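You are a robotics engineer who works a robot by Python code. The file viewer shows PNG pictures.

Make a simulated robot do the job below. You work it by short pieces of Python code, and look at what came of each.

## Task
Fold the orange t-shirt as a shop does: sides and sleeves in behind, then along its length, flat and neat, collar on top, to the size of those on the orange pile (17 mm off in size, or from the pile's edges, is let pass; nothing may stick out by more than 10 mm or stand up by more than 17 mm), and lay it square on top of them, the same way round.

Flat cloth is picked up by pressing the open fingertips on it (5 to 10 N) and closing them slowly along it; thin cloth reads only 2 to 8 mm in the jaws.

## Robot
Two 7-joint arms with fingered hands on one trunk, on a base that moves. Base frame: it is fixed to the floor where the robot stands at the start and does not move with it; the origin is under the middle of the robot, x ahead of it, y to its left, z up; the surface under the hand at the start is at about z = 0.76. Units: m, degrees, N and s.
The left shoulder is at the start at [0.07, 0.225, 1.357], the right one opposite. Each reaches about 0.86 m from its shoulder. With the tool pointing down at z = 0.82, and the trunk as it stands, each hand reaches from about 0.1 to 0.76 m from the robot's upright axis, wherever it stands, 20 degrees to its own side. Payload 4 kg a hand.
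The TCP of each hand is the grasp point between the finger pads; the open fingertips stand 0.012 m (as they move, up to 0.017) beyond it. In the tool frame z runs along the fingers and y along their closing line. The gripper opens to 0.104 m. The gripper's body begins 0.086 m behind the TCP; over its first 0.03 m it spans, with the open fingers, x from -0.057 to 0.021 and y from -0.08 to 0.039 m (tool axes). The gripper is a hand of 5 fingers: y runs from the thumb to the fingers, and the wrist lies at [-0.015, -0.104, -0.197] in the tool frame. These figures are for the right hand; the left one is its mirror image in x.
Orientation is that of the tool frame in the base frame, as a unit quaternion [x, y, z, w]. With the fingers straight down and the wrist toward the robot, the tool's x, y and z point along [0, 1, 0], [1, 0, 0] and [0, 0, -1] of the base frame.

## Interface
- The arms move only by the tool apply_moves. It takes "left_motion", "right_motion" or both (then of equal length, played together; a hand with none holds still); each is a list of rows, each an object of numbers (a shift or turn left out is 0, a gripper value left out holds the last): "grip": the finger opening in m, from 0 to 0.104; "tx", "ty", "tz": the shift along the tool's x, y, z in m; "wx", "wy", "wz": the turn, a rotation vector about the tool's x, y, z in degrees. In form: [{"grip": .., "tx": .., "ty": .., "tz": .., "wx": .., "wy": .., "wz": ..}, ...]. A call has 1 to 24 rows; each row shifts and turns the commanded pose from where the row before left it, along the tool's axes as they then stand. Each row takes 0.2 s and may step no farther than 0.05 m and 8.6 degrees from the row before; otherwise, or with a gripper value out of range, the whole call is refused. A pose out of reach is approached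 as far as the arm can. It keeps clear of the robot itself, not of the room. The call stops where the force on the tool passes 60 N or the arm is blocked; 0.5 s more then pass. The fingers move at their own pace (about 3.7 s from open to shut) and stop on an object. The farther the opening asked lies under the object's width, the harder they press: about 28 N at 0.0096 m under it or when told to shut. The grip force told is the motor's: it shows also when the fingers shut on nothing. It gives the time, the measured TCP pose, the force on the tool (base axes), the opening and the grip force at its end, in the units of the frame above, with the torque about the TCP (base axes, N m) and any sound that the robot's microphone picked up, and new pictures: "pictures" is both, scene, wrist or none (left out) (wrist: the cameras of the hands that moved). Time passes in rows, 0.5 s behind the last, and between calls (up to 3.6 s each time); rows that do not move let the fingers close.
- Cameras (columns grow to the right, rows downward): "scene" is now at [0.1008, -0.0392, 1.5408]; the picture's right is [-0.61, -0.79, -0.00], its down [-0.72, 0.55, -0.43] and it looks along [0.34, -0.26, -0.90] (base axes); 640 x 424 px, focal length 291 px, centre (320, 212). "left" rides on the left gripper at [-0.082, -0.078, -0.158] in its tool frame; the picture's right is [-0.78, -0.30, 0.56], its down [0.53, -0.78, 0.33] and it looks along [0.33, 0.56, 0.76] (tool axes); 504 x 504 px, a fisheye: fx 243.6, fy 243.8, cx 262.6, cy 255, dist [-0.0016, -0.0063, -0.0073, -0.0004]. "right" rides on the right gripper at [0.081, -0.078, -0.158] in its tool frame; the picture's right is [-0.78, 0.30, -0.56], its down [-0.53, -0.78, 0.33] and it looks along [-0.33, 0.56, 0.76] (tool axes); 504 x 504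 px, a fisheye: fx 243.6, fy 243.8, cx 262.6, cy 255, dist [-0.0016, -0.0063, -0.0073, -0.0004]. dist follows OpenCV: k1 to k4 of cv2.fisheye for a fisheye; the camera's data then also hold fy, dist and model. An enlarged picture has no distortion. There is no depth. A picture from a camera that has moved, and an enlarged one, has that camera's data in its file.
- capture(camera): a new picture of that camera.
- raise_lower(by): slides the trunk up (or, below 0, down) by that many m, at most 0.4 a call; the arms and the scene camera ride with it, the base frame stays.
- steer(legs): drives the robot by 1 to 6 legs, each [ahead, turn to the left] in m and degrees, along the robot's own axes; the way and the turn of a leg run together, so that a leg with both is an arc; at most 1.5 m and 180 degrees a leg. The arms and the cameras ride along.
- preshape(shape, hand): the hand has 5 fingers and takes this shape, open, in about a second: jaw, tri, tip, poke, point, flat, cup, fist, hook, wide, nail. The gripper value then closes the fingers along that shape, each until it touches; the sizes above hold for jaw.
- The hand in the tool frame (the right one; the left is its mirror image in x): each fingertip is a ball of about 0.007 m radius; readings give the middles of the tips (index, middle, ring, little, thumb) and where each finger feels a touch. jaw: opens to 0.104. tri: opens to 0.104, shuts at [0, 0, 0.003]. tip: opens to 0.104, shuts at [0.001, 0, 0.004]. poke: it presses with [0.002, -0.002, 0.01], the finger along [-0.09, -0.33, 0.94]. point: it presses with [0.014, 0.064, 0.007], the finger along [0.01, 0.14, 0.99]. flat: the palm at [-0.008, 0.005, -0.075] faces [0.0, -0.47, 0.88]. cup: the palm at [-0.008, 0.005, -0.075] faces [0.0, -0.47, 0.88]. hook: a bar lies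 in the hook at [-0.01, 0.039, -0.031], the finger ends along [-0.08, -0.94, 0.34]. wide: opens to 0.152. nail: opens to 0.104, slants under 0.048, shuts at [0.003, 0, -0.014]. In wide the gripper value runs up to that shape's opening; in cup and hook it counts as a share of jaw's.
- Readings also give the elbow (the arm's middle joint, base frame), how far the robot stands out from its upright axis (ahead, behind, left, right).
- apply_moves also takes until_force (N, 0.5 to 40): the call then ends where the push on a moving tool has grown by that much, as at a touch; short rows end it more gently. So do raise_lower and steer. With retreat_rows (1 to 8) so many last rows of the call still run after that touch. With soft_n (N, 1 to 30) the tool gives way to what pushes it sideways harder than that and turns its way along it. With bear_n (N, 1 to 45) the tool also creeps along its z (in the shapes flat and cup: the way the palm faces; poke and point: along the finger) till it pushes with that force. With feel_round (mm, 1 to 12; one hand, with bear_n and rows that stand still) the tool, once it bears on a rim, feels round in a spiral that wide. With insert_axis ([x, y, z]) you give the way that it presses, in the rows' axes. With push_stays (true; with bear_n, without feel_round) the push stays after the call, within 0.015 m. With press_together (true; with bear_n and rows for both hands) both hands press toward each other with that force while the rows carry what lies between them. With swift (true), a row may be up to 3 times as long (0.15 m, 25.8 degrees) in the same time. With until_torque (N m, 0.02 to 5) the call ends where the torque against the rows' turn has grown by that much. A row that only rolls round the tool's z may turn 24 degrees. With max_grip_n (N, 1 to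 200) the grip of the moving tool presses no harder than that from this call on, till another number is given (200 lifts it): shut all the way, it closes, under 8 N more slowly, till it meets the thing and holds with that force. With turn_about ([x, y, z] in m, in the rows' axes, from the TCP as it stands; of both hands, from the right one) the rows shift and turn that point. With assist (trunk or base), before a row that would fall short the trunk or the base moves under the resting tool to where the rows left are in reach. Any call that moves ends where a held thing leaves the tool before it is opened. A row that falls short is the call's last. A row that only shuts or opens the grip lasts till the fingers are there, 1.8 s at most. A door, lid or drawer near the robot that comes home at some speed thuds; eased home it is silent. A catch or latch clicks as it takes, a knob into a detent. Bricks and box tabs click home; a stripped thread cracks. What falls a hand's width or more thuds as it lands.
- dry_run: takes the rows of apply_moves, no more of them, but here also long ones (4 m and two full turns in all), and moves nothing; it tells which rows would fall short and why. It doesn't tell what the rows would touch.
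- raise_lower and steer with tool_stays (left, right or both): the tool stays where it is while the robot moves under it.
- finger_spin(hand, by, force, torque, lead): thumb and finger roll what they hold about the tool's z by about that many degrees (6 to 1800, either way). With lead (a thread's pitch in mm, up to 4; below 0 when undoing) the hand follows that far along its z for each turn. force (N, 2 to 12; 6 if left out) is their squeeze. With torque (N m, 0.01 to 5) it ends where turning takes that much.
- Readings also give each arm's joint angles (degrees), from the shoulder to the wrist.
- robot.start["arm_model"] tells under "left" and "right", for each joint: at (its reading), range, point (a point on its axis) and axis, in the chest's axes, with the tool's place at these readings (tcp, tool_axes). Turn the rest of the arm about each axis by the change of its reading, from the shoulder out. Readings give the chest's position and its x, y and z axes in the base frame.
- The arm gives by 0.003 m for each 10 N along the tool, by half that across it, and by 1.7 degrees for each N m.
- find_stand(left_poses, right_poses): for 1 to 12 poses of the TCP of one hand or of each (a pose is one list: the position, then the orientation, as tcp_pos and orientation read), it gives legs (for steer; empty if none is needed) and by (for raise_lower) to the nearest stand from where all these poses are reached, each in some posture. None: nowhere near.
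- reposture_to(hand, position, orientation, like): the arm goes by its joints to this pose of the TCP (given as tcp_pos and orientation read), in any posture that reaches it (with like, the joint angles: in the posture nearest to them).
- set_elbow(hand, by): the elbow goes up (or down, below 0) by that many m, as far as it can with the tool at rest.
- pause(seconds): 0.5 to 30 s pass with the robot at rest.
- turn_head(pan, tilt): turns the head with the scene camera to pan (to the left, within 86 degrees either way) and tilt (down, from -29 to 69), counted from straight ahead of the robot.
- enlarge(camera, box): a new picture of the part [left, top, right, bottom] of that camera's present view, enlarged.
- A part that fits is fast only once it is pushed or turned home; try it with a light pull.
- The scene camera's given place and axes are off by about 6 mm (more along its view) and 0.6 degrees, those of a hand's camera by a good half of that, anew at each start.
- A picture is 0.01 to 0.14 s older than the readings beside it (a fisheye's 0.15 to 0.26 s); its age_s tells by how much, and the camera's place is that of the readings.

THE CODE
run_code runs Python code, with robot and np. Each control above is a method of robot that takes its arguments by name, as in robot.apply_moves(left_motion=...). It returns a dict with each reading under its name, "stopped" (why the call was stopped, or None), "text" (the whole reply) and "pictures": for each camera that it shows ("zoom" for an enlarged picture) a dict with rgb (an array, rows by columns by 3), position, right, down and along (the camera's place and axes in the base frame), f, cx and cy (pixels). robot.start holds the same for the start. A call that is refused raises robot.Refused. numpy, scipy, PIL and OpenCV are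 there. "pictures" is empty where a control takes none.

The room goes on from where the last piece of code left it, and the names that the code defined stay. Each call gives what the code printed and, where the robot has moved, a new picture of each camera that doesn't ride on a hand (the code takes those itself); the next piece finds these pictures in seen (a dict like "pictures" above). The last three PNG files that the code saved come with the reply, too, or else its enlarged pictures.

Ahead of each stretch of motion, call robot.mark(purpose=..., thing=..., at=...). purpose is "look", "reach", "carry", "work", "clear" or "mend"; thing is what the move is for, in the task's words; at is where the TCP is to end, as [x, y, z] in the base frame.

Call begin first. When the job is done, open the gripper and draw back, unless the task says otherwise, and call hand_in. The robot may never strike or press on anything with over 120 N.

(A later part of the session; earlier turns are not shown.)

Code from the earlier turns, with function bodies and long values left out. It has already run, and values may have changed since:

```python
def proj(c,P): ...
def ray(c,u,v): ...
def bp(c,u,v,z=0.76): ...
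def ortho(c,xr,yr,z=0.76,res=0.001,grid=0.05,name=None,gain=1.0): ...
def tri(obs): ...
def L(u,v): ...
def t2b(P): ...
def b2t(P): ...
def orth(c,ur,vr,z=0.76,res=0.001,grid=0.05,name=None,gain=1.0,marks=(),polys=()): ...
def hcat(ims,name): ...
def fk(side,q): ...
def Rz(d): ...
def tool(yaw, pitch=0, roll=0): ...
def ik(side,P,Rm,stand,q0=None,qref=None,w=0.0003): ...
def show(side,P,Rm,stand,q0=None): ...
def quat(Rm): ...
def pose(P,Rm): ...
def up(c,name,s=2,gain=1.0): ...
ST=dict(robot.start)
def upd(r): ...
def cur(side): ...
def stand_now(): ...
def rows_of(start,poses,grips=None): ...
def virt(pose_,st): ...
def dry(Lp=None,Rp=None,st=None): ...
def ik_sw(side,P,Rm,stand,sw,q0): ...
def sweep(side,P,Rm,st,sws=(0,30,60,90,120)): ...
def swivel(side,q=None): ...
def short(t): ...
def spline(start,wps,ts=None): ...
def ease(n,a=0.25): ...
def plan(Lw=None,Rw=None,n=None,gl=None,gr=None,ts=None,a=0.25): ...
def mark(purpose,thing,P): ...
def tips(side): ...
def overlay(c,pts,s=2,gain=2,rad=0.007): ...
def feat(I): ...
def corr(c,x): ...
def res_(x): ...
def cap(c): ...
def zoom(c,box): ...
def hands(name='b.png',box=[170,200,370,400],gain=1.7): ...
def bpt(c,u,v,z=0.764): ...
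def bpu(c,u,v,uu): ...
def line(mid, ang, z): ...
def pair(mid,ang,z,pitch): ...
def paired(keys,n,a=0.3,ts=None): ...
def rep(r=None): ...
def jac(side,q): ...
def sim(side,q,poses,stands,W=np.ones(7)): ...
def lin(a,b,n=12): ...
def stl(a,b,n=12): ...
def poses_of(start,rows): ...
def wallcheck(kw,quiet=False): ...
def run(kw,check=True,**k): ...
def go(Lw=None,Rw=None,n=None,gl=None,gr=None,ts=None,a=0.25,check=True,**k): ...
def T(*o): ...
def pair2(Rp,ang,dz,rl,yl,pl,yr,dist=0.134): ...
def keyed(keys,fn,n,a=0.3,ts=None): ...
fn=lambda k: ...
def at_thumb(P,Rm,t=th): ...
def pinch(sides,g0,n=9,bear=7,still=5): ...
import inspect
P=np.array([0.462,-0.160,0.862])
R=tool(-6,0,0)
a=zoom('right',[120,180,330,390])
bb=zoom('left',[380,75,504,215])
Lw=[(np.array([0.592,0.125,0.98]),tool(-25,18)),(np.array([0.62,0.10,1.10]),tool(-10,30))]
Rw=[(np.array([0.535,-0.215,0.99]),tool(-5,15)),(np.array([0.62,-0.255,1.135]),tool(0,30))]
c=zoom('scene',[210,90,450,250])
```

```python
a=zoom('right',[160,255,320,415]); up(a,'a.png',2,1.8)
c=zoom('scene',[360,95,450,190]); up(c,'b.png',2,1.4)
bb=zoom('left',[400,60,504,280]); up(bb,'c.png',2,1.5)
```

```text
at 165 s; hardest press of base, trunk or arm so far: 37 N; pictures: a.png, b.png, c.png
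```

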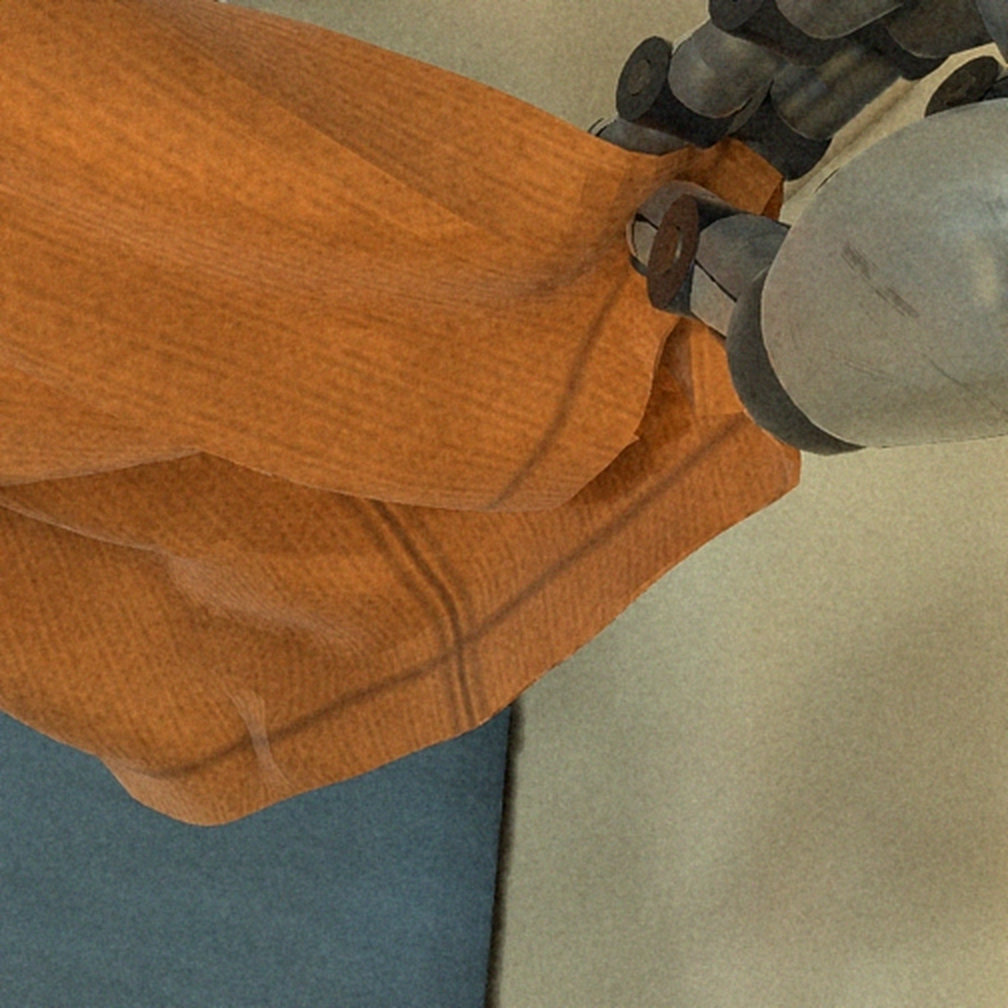

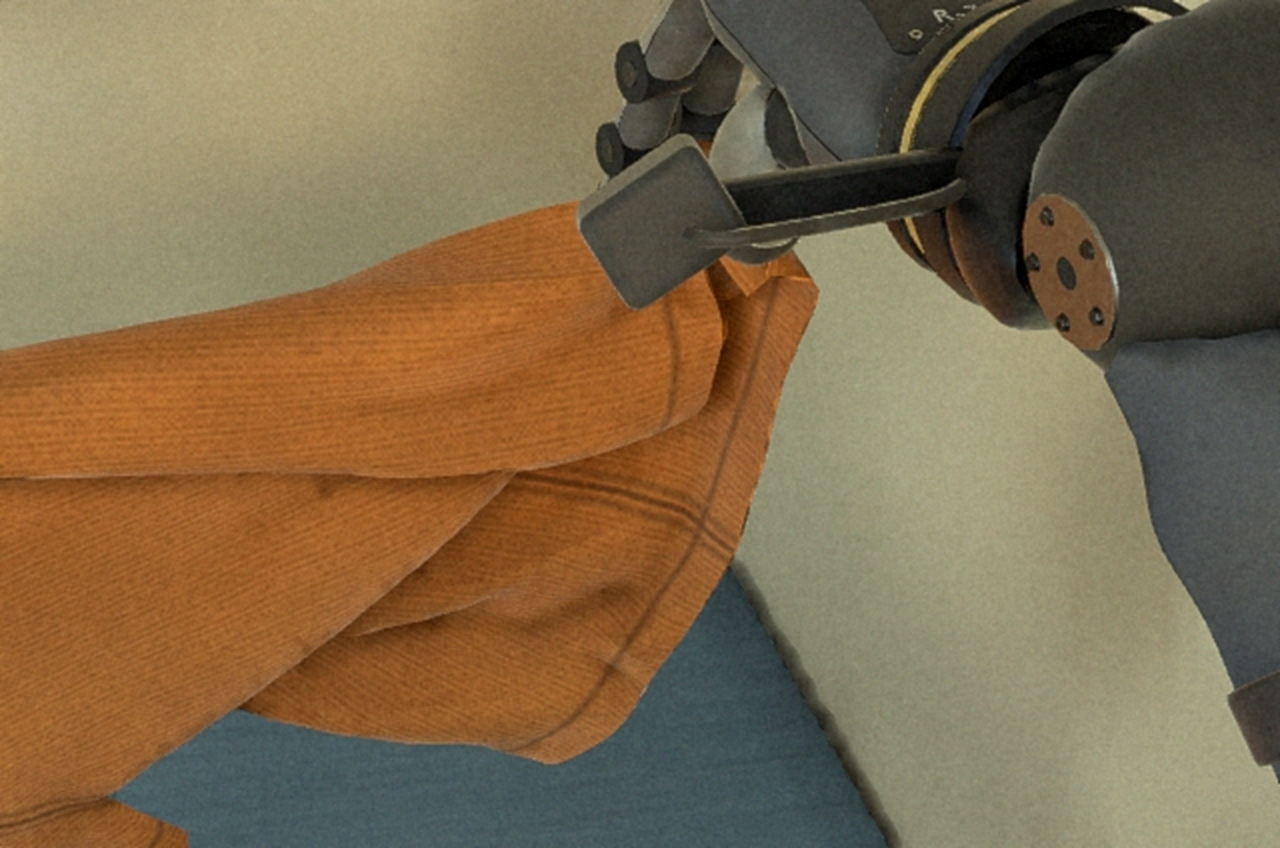

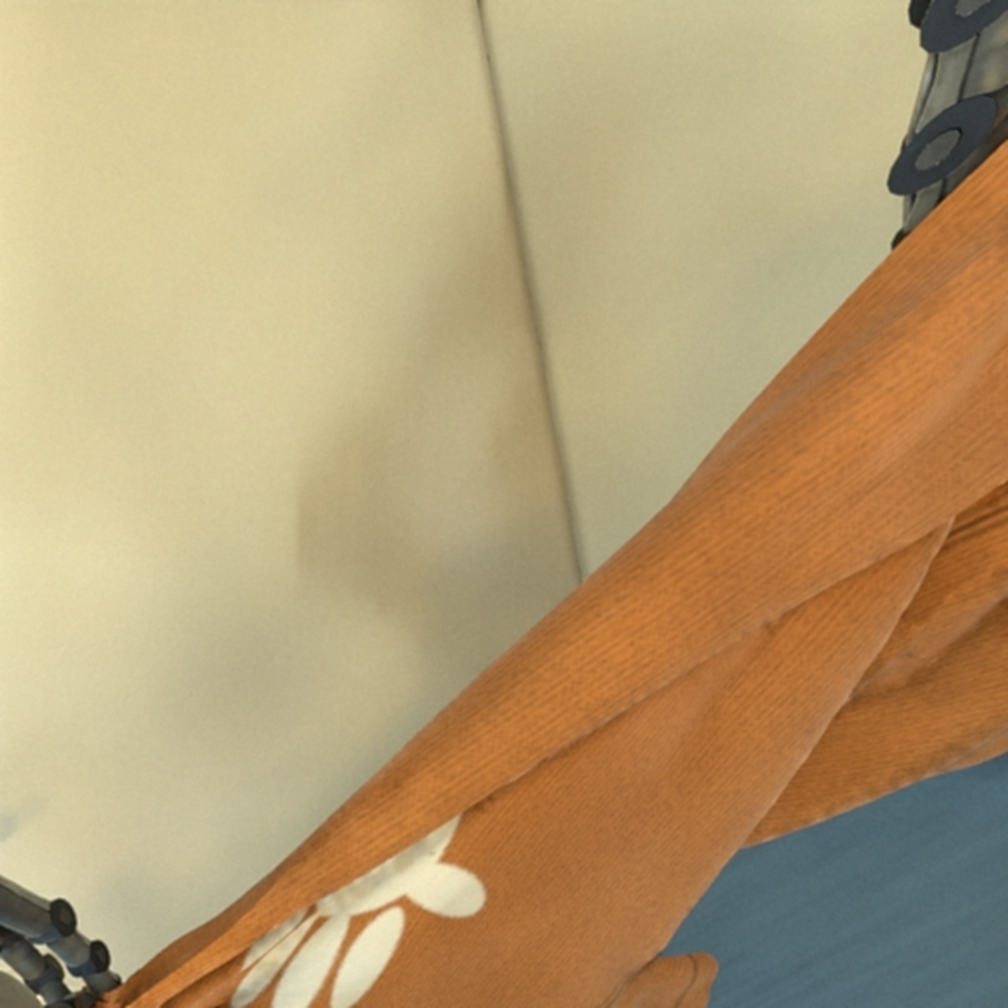

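```python
print('nested end',T((a,800/2,460/2),(c,817/2,292/2)))
print('corner B',T((a,478/2,724/2),(c,735/2,556/2)))
print('B stitch',T((a,462/2,645/2),(c,702/2,526/2)))
print('pleat low',T((a,560/2,505/2),(c,705/2,405/2)))
print('bottom',T((a,215/2,824/2),(c,560/2,763/2)))
print('notch',T((a,695/2,412/2),(c,748/2,296/2)))
print(tips('right'))
a3=zoom('right',[245,270,300,345]); up(a3,'a.png',2,2.2)
c3=zoom('scene',[400,110,435,135]); up(c3,'b.png',2,1.6)
```

```text
nested end (array([ 0.6039, -0.2978,  1.1177]), np.float64(0.398), [[-3.1, 2.8], [0.9, -2.5]])
corner B (array([ 0.6001, -0.2968,  1.028 ]), np.float64(0.404), [[-0.9, -0.2], [0.6, -0.2]])
B stitch (array([ 0.6119, -0.29  ,  1.0304]), np.float64(0.396), [[-0.2, -0.0], [0.1, -0.0]])
pleat low (array([ 0.6153, -0.2817,  1.0728]), np.float64(0.383), [[-1.2, -0.1], [0.7, -0.4]])
bottom (array([ 0.6188, -0.2798,  0.9284]), np.float64(0.417), [[-17.8, -10.1], [14.9, -1.1]])
notch (array([ 0.6099, -0.2813,  1.1124]), np.float64(0.382), [[0.4, -0.1], [-0.2, 0.2]])
[array([ 0.6304, -0.2465,  1.1345]), array([ 0.6331, -0.2669,  1.1359]), array([ 0.6221, -0.2844,  1.1353]), array([ 0.6165, -0.2987,  1.1469]), array([ 0.6203, -0.2584,  1.1362])]
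at 165 s; hardest press of base, trunk or arm so far: 37 N; pictures: a.png, b.png
```

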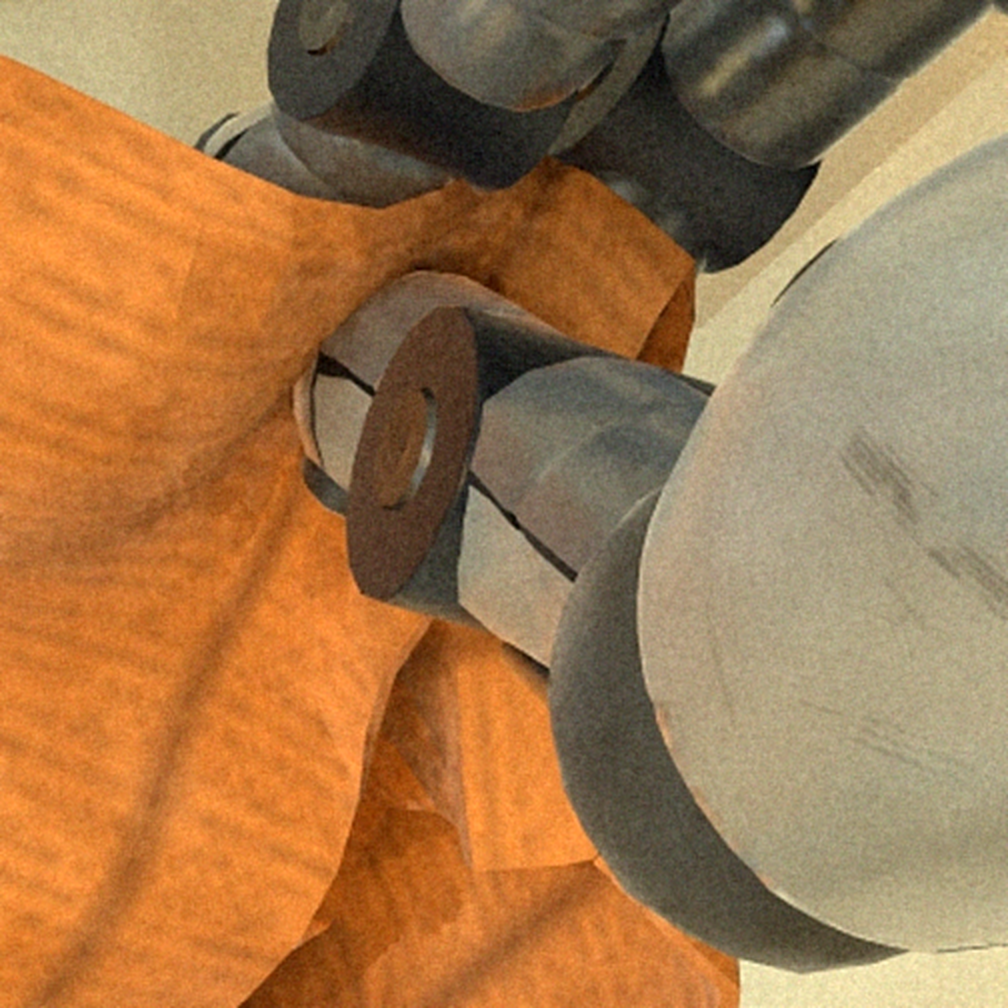

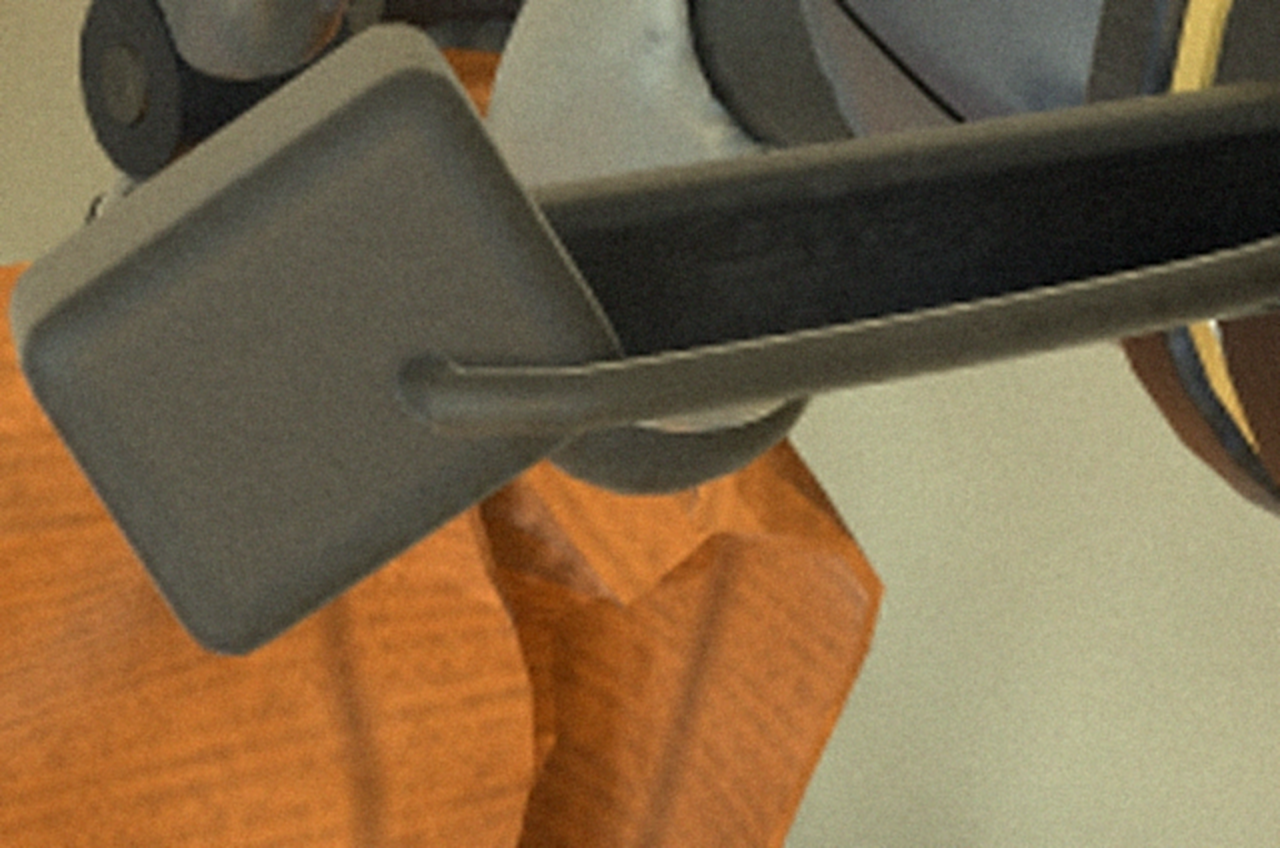

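```python
print(robot.start['arm_model']['right']['range'])
def vrows(side,dzs):
    P,R=cur(side); out=[]
    for dz in dzs:
        t=R.T@np.array([0,0,dz]); out.append({'tx':float(t[0]),'ty':float(t[1]),'tz':float(t[2])})
    return out
dzs=[0.05,0.07,0,-0.12,0.12,-0.12,0.12,-0.12,0.06,0]
kw={'left_motion':vrows('left',dzs),'right_motion':vrows('right',dzs)}
print(robot.dry_run(**kw)['text'][:200]); print(wallcheck(kw))
```

```text
[[-66.0, 170.0], [-23.0, 147.0], [-147.0, 147.0], [2.0, 144.0], [-164.0, 164.0], [-115.0, 115.0], [-172.0, 172.0]]
every row is in reach
left fingertips at the last pose, as now bent (base frame): [[0.617, -0.132, 1.161], [0.633, -0.113, 1.161], [0.634, -0.094, 1.162], [0.638, -0.079, 1.174], [0.618, -0.117, 1.162
  pred elbow min v -0.346 z 1.105, wrist min v -0.271 [ 42.  36. -14.  98.  27. -65.  18.]
True
at 165 s; hardest press of base, trunk or arm so far: 37 N; pictures: scene
```

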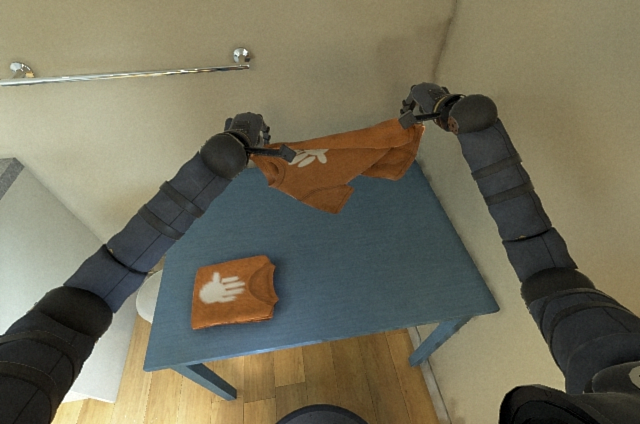

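```python
mark('mend','orange t-shirt',np.array([0.62,-0.256,1.195]))
r=robot.apply_moves(swift=True,**kw); rep(r)
c=zoom('scene',[210,60,470,240]); up(c,'a.png',2,1.3)
a=zoom('right',[160,255,320,415]); up(a,'b.png',2,1.8)
```

```text
t 167.1 stopped: None stand [-0.08   0.062  1.001  1.32 ]
  l [0.6198 0.1002 1.161 ] yaw -10.0 tilt 29.9 w 0.0022 gf 28.0 F [0.5 2.5 0.6] elb [0.259 0.367 1.151] q [ 56.  16. -49.  92.   9. -66.  43.]
  r [ 0.6204 -0.2555  1.1946] yaw -0.3 tilt 29.5 w 0.0003 gf 27.9 F [ 0.4  0.8 -1. ] elb [ 0.193 -0.346  1.131] q [ 42.  36. -14.  98.  26. -65.  18.]
  !! hardest press of base, trunk or arm so far: 37 N
at 168 s; hardest press of base, trunk or arm so far: 37 N; pictures: scene, a.png, b.png
```

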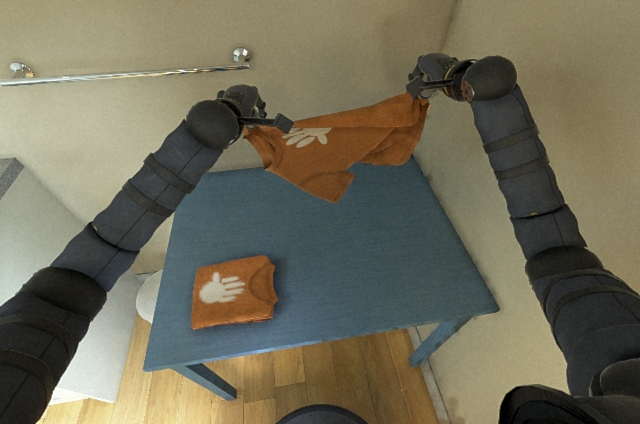

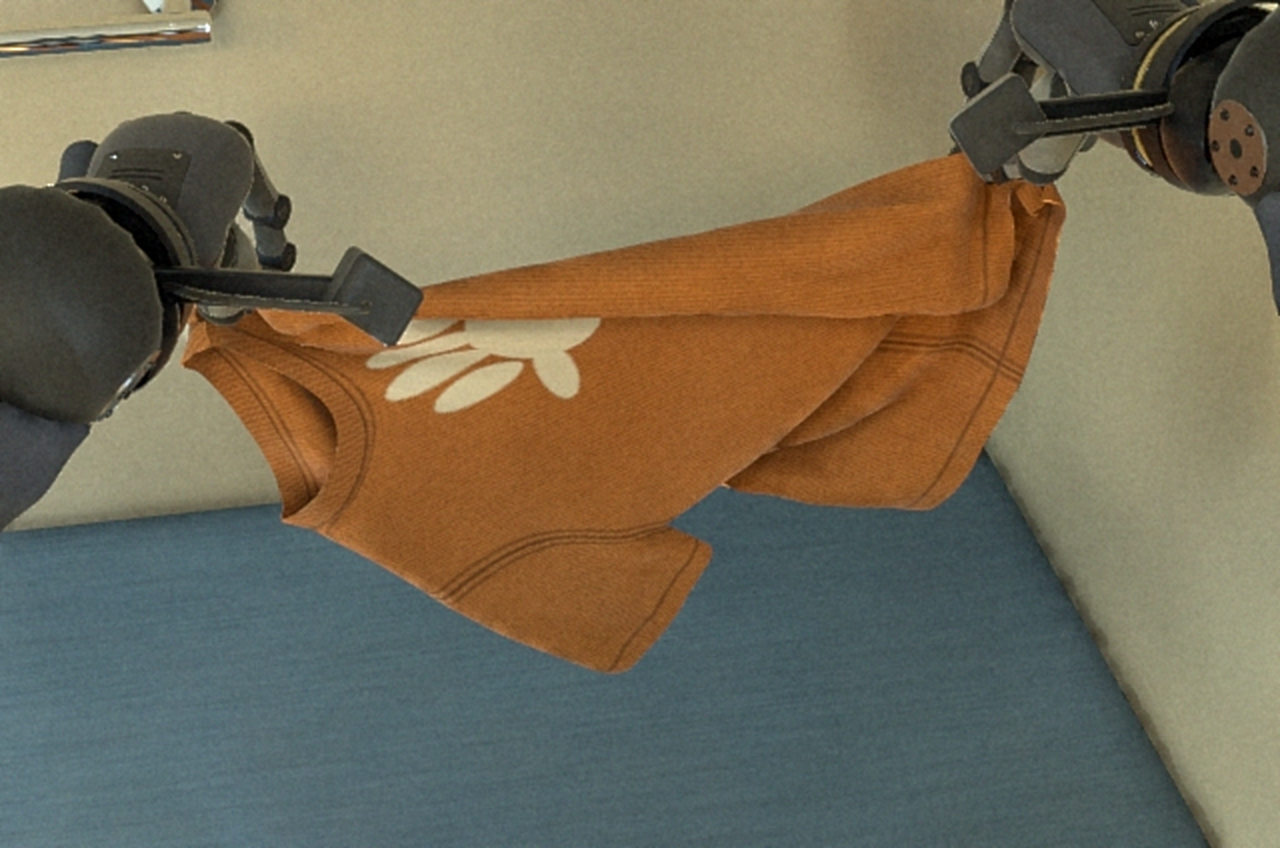

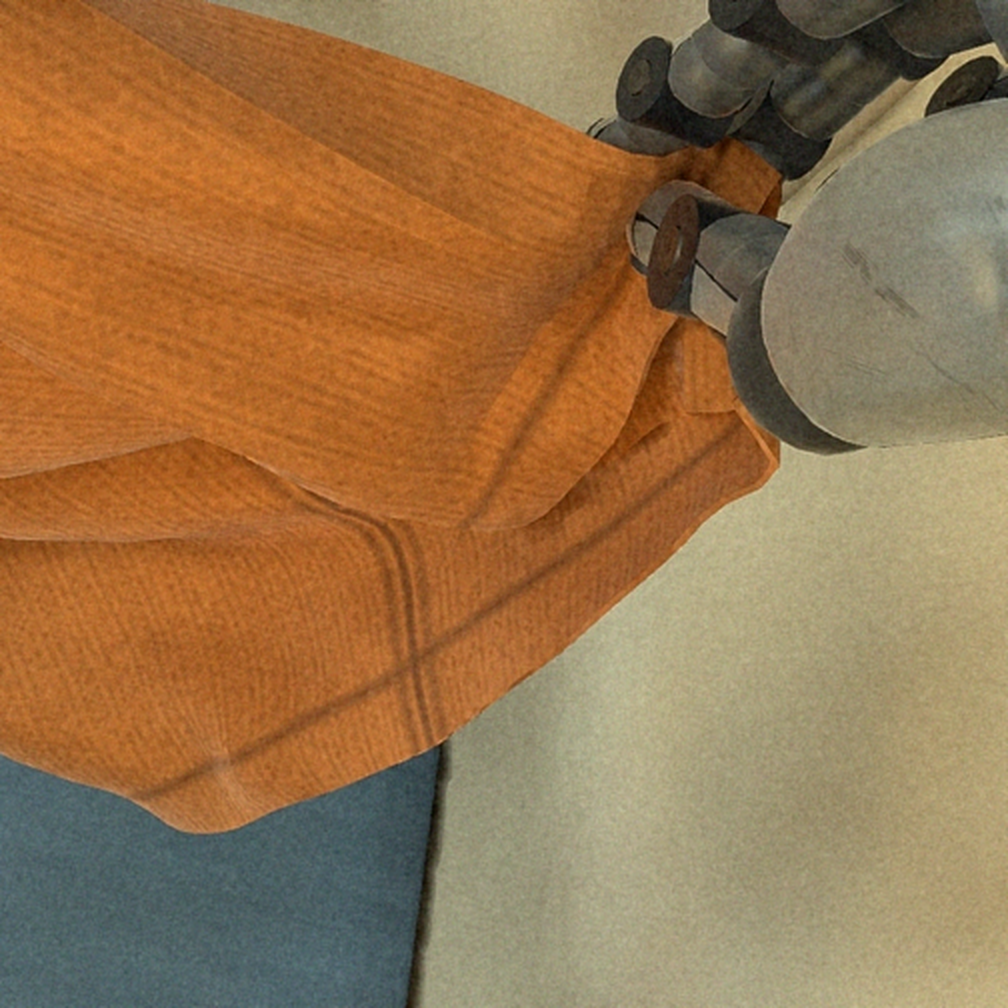

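```python
tl=tips('left'); print('left gaps',[round(np.linalg.norm(tl[i]-tl[4])-0.014,4) for i in (0,1)])
tr=tips('right'); print('right gaps',[round(np.linalg.norm(tr[i]-tr[4])-0.014,4) for i in (0,1)])
def path1(uend=0.36,vl=0.04,zr=0.86):
    vr=vl-0.352
    Lw=[(np.array([0.72,vl+0.02,1.14]),tool(-10,38)),(np.array([0.70,vl,1.085]),tool(-10,35)),(np.array([0.52,vl,0.93]),tool(-10,15)),(np.array([uend,vl,0.79]),tool(-10,0))]
    Rw=[(np.array([0.71,vr+0.02,1.17]),tool(0,38)),(np.array([0.69,vr,1.11]),tool(0,35)),(np.array([0.50,vr,0.965]),tool(0,15)),(np.array([uend-0.02,vr,zr]),tool(0,0))]
    return Lw,Rw
Lw,Rw=path1()
kw=plan(Lw,Rw,n=24); print(robot.dry_run(**kw)['text'][:300]); print(wallcheck(kw))
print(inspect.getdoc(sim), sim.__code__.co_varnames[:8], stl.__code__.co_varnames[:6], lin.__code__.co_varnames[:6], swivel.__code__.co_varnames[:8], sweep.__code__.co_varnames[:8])
print(ST.keys())
```

```text
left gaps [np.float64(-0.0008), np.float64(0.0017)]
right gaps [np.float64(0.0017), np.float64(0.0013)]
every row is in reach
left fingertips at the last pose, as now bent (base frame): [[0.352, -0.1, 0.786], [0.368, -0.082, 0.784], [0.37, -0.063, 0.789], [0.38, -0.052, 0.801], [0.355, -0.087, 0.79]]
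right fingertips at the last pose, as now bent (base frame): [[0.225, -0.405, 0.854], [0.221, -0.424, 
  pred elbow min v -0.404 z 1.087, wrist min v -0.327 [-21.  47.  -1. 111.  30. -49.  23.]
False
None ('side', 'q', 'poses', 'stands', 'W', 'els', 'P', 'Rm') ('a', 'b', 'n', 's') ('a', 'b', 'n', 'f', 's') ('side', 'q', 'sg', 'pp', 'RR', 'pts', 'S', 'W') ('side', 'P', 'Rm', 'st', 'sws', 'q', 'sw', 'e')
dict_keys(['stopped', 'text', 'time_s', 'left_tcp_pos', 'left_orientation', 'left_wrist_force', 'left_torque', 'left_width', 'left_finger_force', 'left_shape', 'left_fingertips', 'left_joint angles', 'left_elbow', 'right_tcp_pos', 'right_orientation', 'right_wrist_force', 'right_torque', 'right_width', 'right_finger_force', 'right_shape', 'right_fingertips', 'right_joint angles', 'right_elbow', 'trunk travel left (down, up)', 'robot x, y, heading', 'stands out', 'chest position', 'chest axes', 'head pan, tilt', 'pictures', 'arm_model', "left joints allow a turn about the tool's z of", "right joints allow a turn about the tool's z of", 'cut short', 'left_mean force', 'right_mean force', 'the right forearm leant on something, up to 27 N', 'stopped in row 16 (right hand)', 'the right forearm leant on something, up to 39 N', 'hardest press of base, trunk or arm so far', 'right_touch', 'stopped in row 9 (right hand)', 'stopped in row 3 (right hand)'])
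at 168 s; hardest press of base, trunk or arm so far: 37 N; pictures: scene
```

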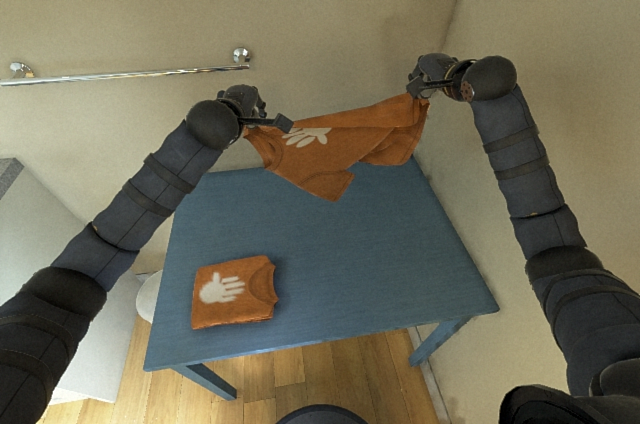

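```python
def path1(uend=0.36,vl=0.04,ur=0.42,zr=0.87):
    vr=vl-0.345
    Lw=[(np.array([0.72,vl+0.02,1.14]),tool(-10,38)),(np.array([0.70,vl,1.085]),tool(-10,35)),(np.array([0.52,vl,0.93]),tool(-10,15)),(np.array([uend,vl,0.79]),tool(-10,0))]
    Rw=[(np.array([0.71,vr+0.02,1.17]),tool(0,38)),(np.array([0.70,vr,1.11]),tool(0,35)),(np.array([0.54,vr,0.97]),tool(0,15)),(np.array([ur,vr,zr]),tool(0,0))]
    return Lw,Rw
Lw,Rw=path1()
kw=plan(Lw,Rw,n=24); print(wallcheck(kw))
kw=plan(None,Rw+[(np.array([0.305,-0.305,0.82]),tool(0,0))],n=24); print(wallcheck(kw))
for yaw in (-10,-35):
  for pitch in (0,15,25,35):
    kw=plan([(np.array([0.59,-0.09,0.772]),tool(yaw,pitch))],None,n=24); print(yaw,pitch,robot.dry_run(**kw)['text'][:160].replace('\n',' '))
st=stand_now()
print(sweep('right',np.array([0.305,-0.305,0.82]),tool(0,0),st))
```

```text
pred elbow min v -0.392 z 1.083, wrist min v -0.320 [ -1.  45. -10. 101.  32. -54.  20.]
False
  pred elbow min v -0.397 z 1.084, wrist min v -0.320 [-27.  45.  -2. 110.  24. -42.  25.]
False
-10 0 left hand would fall short: row 17, 18, 19, 20, 21, 22, 23 (row 17: the arm would meet the robot's body; short by 0.005 m and 0.0 degrees; the last pose is in r
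-10 15 left hand would fall short: row 18, 19, 20, 21, 22, 23 (row 18: the arm would meet the robot's body; short by 0.011 m and 0.0 degrees; the last pose is in reach
-10 25 left hand would fall short: row 18, 19, 20, 21, 22, 23 (row 18: the arm would meet the robot's body; short by 0.009 m and 0.0 degrees; the last pose is in reach
-10 35 left hand would fall short: row 18, 19, 20, 21, 22, 23 (row 18: the arm would meet the robot's body; short by 0.014 m and 0.0 degrees; the last pose is in reach
-35 0 left hand would fall short: row 18, 19, 20, 21, 22, 23 (row 18: the arm is stretched; short by 0.018 m and 2.0 degrees; the last pose is in reach with the trunk
-35 15 left hand would fall short: row 19, 20, 21, 22, 23 (row 19: the arm would meet the robot's body; short by 0.014 m and 1.0 degrees; the last pose is in reach wit
-35 25 left hand would fall short: row 19, 20, 21, 22, 23 (row 19: the arm would meet the robot's body; short by 0.012 m and 1.0 degrees; the last pose is in reach wit
-35 35 left hand would fall short: row 19, 20, 21, 22, 23 (row 19: the arm is stretched; short by 0.011 m and 1.0 degrees; the last pose is in reach with the trunk mov
   r 0 [ -9.  -7.  38. 110.  23. -69. -40.] e 0.000 [-0.04 -0.13  0.99] margin 16
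   r 30 [-21.  13.  20. 110.  28. -58. -15.] e 0.000 [-0.1  -0.25  1.01] margin 34
   r 60 [-26.  37.   4. 110.  27. -46.  14.] e 0.000 [-0.1  -0.36  1.07] margin 34
   r 90 [-22.  60. -18. 110.  15. -37.  50.] e 0.000 [-0.05 -0.45  1.16] margin 34
   r 120 [ 30.  77. -86. 110.  -5. -34.  94.] e 0.000 [ 0.05 -0.48  1.24] margin 34
None
at 168 s; hardest press of base, trunk or arm so far: 37 N; pictures: scene
```

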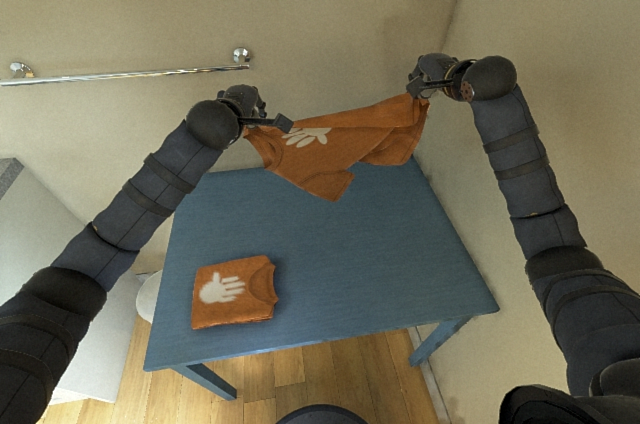

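```python
for st in ((-0.02,0.062,1,1.24),(0.0,0.062,1,1.22),(-0.04,0.062,1,1.2)):
    print('==',st)
    print(' left pin'); sweep('left',np.array([0.59,-0.09,0.772]),tool(-25,15),st)
    print(' left cuff far'); sweep('left',np.array([0.66,-0.04,0.772]),tool(-25,10),st)
    print(' right near'); sweep('right',np.array([0.305,-0.305,0.82]),tool(0,0),st)
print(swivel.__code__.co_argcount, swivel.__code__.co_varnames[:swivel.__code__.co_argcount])
try: print(swivel('right'))
except Exception as e: print(e)
```

```text
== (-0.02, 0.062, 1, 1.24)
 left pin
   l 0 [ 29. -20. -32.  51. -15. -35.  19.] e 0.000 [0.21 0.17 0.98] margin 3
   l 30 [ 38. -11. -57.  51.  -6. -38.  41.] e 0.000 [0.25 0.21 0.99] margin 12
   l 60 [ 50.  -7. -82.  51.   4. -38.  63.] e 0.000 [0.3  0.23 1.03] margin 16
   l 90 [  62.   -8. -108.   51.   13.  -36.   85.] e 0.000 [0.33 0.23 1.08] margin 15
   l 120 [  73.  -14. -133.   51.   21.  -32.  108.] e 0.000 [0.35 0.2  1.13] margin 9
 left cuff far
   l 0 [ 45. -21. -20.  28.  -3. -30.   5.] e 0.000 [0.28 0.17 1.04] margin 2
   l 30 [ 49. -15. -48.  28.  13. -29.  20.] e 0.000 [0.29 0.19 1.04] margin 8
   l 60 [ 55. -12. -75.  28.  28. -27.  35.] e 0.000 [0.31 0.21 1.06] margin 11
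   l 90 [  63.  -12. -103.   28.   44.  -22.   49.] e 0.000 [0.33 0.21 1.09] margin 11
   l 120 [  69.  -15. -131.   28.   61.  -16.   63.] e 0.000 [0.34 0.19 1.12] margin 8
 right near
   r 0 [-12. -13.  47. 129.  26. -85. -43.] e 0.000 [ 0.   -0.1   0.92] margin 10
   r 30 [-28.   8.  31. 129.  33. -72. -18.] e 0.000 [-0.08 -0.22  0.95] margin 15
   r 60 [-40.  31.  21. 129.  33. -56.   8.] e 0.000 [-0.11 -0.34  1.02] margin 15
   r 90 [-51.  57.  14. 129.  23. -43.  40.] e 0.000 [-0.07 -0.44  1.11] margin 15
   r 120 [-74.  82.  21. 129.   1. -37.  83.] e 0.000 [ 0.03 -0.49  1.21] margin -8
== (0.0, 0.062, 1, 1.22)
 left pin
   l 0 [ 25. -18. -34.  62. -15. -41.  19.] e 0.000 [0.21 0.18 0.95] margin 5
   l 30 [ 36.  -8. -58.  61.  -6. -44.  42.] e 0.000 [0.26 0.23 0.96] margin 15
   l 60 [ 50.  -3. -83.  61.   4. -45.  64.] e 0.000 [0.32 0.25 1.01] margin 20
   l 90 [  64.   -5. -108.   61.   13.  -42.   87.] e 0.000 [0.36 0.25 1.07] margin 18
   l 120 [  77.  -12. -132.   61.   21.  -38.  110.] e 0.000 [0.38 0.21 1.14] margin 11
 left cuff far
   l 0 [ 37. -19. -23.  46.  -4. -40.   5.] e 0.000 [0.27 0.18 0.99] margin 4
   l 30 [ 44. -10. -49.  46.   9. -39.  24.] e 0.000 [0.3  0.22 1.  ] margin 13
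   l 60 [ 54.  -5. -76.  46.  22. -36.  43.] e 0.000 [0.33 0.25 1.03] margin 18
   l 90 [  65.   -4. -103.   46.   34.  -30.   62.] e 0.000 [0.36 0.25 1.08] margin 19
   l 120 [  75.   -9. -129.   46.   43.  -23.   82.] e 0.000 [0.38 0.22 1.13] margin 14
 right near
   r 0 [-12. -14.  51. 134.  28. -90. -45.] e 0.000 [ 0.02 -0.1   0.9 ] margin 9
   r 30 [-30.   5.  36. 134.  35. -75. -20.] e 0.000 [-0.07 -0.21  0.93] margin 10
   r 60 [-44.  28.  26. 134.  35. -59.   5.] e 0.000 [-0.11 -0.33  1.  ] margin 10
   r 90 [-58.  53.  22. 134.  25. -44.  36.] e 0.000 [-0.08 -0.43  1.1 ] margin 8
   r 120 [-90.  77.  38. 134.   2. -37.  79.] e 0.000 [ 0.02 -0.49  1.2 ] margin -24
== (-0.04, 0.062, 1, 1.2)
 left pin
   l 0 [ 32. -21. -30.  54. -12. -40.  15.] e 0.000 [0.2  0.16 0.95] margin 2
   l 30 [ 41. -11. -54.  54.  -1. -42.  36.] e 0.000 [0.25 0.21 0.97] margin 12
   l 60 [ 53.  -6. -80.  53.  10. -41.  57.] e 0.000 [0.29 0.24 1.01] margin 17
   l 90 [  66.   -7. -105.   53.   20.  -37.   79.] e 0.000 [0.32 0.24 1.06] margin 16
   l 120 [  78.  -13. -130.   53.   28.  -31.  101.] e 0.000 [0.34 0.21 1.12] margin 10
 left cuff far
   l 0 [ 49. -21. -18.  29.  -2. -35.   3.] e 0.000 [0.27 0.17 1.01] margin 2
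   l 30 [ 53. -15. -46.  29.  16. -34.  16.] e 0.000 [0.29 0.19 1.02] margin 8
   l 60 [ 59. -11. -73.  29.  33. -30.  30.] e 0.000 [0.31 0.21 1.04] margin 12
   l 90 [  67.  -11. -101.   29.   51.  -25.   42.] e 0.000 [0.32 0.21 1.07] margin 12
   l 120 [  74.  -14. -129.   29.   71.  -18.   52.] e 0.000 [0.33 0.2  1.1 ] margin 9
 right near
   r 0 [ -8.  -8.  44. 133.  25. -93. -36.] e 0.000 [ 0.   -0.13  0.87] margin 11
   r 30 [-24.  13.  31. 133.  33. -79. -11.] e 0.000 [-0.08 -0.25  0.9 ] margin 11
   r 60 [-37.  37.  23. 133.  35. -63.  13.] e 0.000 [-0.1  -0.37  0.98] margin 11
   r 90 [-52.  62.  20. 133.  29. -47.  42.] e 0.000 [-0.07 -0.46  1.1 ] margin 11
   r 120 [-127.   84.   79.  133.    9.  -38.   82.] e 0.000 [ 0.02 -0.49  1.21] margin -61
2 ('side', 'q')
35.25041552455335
at 168 s; hardest press of base, trunk or arm so far: 37 N; pictures: none, as the robot has not moved
```

```python
mark('mend','orange t-shirt',np.array([0.70,-0.255,1.145]))
r=robot.steer(legs=[[0.08,0]]); rep(r)
r=robot.raise_lower(by=-0.05); rep(r)
r=robot.set_elbow(hand='right',by=-0.04); rep(r)
print(swivel('right'))
def path1(uend=0.36,vl=0.04,ur=0.42,zr=0.87):
    vr=vl-0.345
    Lw=[(np.array([0.68,vl+0.02,1.085]),tool(-10,28)),(np.array([0.52,vl,0.93]),tool(-10,15)),(np.array([uend,vl,0.79]),tool(-10,0))]
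    Rw=[(np.array([0.68,vr+0.015,1.115]),tool(0,28)),(np.array([0.54,vr,0.97]),tool(0,15)),(np.array([ur,vr,zr]),tool(0,0))]
    return Lw,Rw
Lw,Rw=path1()
kw=plan(Lw,Rw,n=24); print(robot.dry_run(**kw)['text'][:200]); print(wallcheck(kw))
kw=plan(None,Rw+[(np.array([0.305,-0.305,0.82]),tool(0,0))],n=24); print(wallcheck(kw))
```

```text
t 170.1 stopped: None stand [0.006 0.064 0.97  1.32 ]
  l [0.7056 0.1011 1.1557] yaw -10.0 tilt 29.5 w 0.0022 gf 27.6 F [1.8 1.4 1. ] elb [0.339 0.368 1.151] q [ 56.  16. -49.  92.   9. -66.  43.]
  r [ 0.7064 -0.2547  1.1894] yaw -0.2 tilt 29.1 w 0.0003 gf 27.9 F [0.7 0.7 0.3] elb [ 0.273 -0.345  1.131] q [ 42.  36. -14.  98.  26. -65.  18.]
  !! hardest press of base, trunk or arm so far: 37 N
t 171.3 stopped: None stand [-0.001  0.064  0.96   1.27 ]
  l [0.6991 0.1009 1.1102] yaw -10.2 tilt 29.9 w 0.0022 gf 27.9 F [-1.4  1.2 -0.2] elb [0.339 0.368 1.101] q [ 56.  16. -49.  92.   9. -66.  43.]
  r [ 0.6999 -0.2548  1.1437] yaw -0.3 tilt 29.5 w 0.0003 gf 28.2 F [ 0.9  0.8 -0.1] elb [ 0.272 -0.345  1.081] q [ 42.  36. -14.  98.  26. -65.  18.]
  !! hardest press of base, trunk or arm so far: 37 N
t 172.5 stopped: None stand [-0.001  0.063  0.96   1.27 ]
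  l [0.6992 0.1006 1.1095] yaw -10.2 tilt 29.9 w 0.0022 gf 28.3 F [-1.2  2.2 -0.1] elb [0.338 0.368 1.101] q [ 56.  16. -49.  92.   9. -66.  43.]
  r [ 0.6999 -0.2548  1.1431] yaw -0.3 tilt 29.5 w 0.0003 gf 27.6 F [ 0.1  0.5 -0.2] elb [ 0.29  -0.266  1.045] q [ 40.  19.   3.  98.  18. -72.   1.]
  !! hardest press of base, trunk or arm so far: 37 N
12.919057645313659
every row is in reach
left fingertips at the last pose, as now bent (base frame): [[0.352, -0.1, 0.788], [0.368, -0.081, 0.786], [0.37, -0.063, 0.791], [0.38, -0.051, 0.803], [0.355, -0.087, 0.792]]
r
  pred elbow min v -0.296 z 0.967, wrist min v -0.320 [-13.  21.  20. 120.  29. -75.  -5.]
True
  pred elbow min v -0.296 z 0.968, wrist min v -0.320 [-37.  14.  27. 126.  34. -59. -13.]
True
at 173 s; hardest press of base, trunk or arm so far: 37 N; pictures: scene
```

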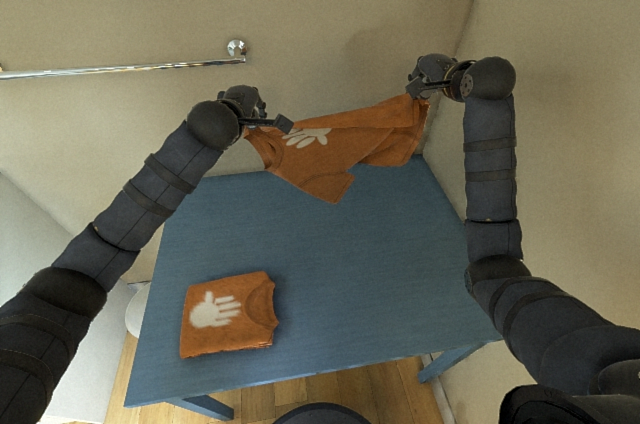

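```python
c=zoom('scene',[220,90,440,235]); up(c,'a.png',2,1.3)
bb=zoom('left',[240,180,504,420]); up(bb,'b.png',2,1.5)
```

```text
at 177 s; hardest press of base, trunk or arm so far: 37 N; pictures: a.png, b.png
```

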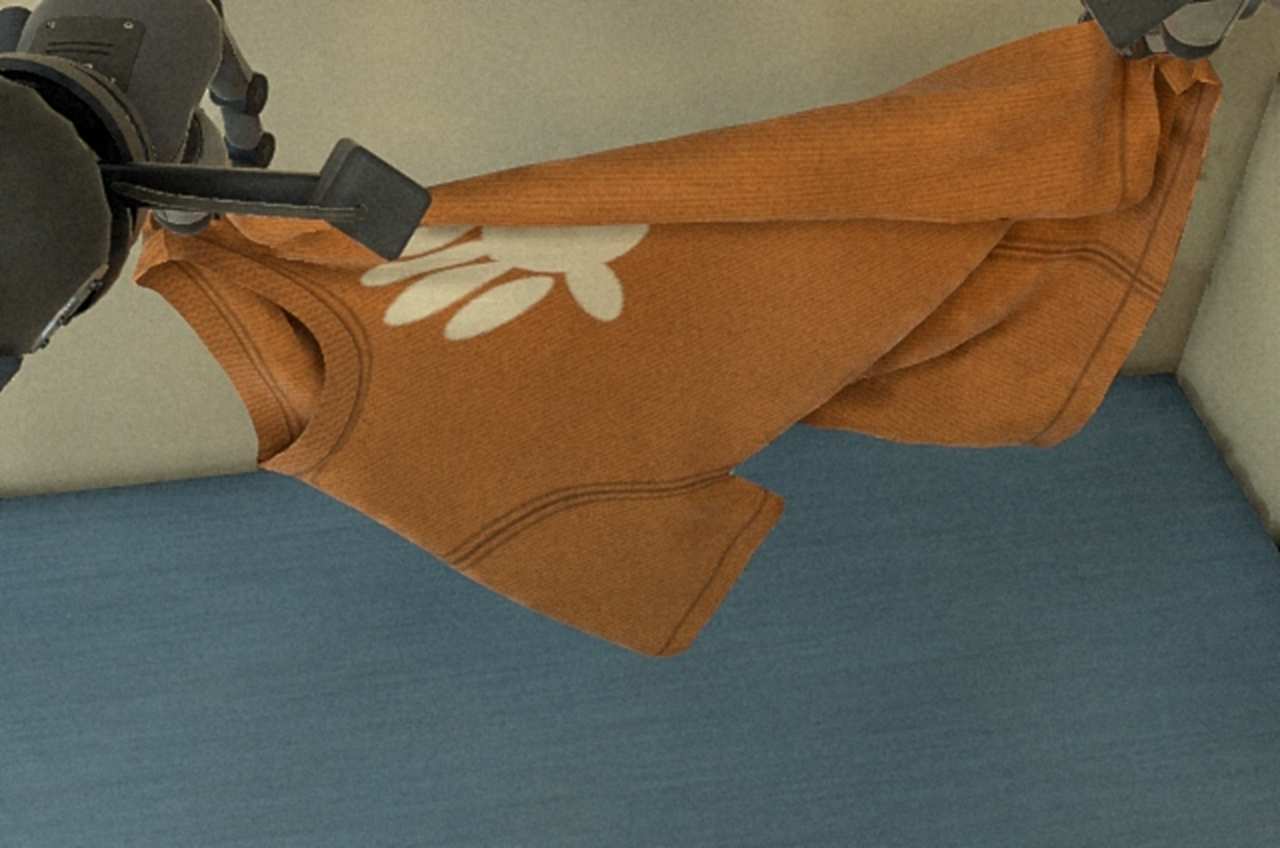

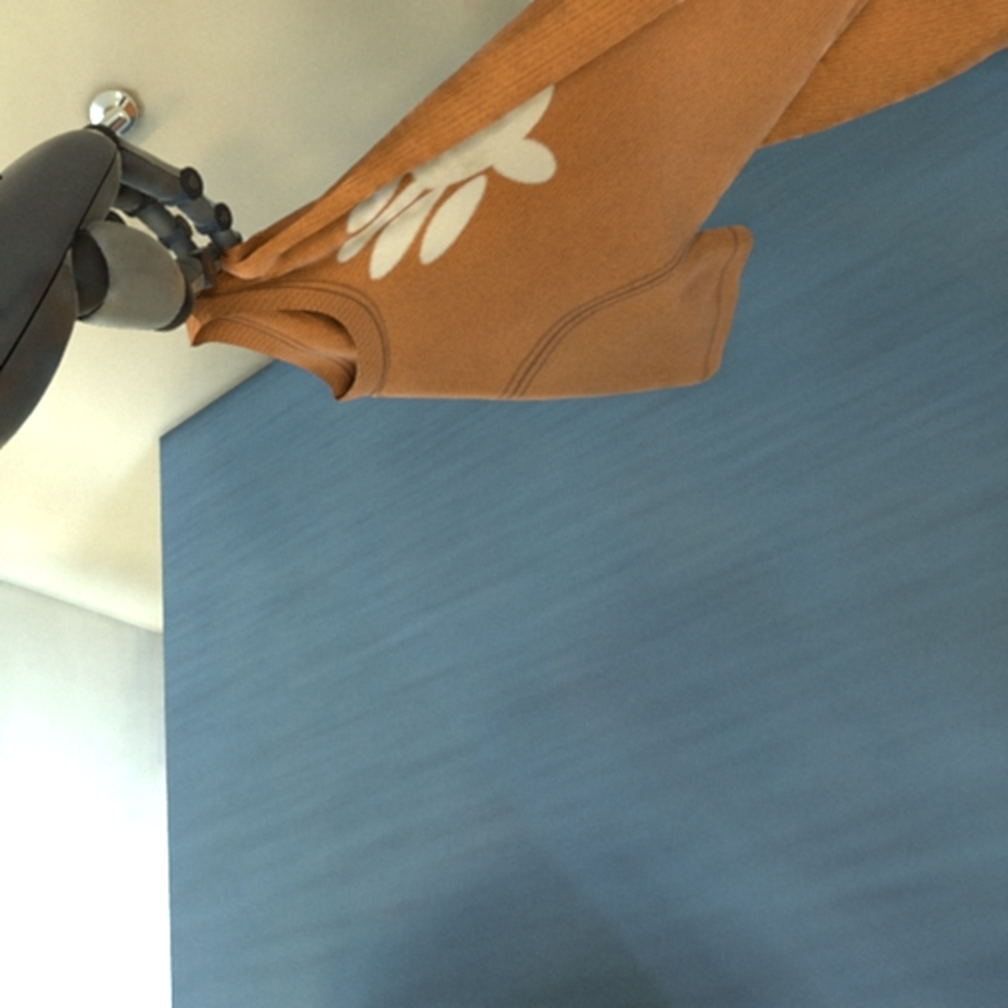

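```python
for n,pc,pb in (('cuff top',(672,656),(712,378)),('cuff low',(783,500),(751,232)),('armpit',(732,472),(698,234)),('collar B',(259,464),(340,401)),('collar A',(135,282),(192,346)),('armhole top',(455,566),(512,398))):
    print(n,T((c,pc[0]/2,pc[1]/2),(bb,pb[0]/2,pb[1]/2)))
```

```text
cuff top (array([ 0.6668, -0.0821,  0.8491]), np.float64(0.32), [[-0.4, 0.2], [0.2, -0.3]])
cuff low (array([ 0.6844, -0.1344,  0.9286]), np.float64(0.297), [[-1.4, 1.8], [0.2, -1.9]])
armpit (array([ 0.6848, -0.1087,  0.95  ]), np.float64(0.264), [[-1.1, 1.4], [0.2, -1.5]])
collar B (array([0.6855, 0.1007, 0.9851]), np.float64(0.125), [[0.3, 0.1], [-0.2, 0.0]])
collar A (array([0.6848, 0.1341, 1.0842]), np.float64(0.044), [[-0.3, -0.6], [0.4, 0.3]])
armhole top (array([0.6733, 0.0204, 0.9227]), np.float64(0.205), [[0.5, -0.2], [-0.3, 0.3]])
at 177 s; hardest press of base, trunk or arm so far: 37 N; pictures: none, as the robot has not moved
```

```python
vl=0.035; vr=vl-0.350
Lw=[(np.array([0.705,vl+0.02,1.045]),tool(-10,26)),(np.array([0.63,vl,1.0]),tool(-10,20)),(np.array([0.50,vl,0.905]),tool(-10,10)),(np.array([0.365,vl,0.788]),tool(-10,0))]
Rw=[(np.array([0.705,vr+0.017,1.08]),tool(0,26)),(np.array([0.63,vr,1.035]),tool(0,20)),(np.array([0.50,vr,0.945]),tool(0,10)),(np.array([0.365,vr,0.85]),tool(0,0))]
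mark('mend','orange t-shirt',Lw[-1][0])
r=go(Lw,Rw,n=24)
c=zoom('scene',[220,190,480,362]); up(c,'a.png',2,1.3)
up(cap('right'),'b.png',2,1.8); up(cap('left'),'c.png',2,1.5)
```

```text
pred elbow min v -0.306 z 0.970, wrist min v -0.330 [-25.  19.  25. 124.  33. -69.  -9.]
t 182.4 stopped: None stand [-0.001  0.064  0.96   1.27 ]
  l [0.3648 0.035  0.7893] yaw -9.8 tilt 0.3 w 0.0022 gf 28.1 F [0.4 1.8 1.2] elb [0.165 0.362 0.963] q [ 17.  16. -71. 108. -12. -80.  63.]
  r [ 0.3644 -0.3152  0.8505] yaw 0.1 tilt 0.1 w 0.0003 gf 28.0 F [ 0.5 -0.1  0.1] elb [-0.039 -0.275  0.98 ] q [-25.  18.  26. 124.  33. -69.  -9.]
  !! hardest press of base, trunk or arm so far: 37 N
at 183 s; hardest press of base, trunk or arm so far: 37 N; pictures: scene, a.png, b.png, c.png
```

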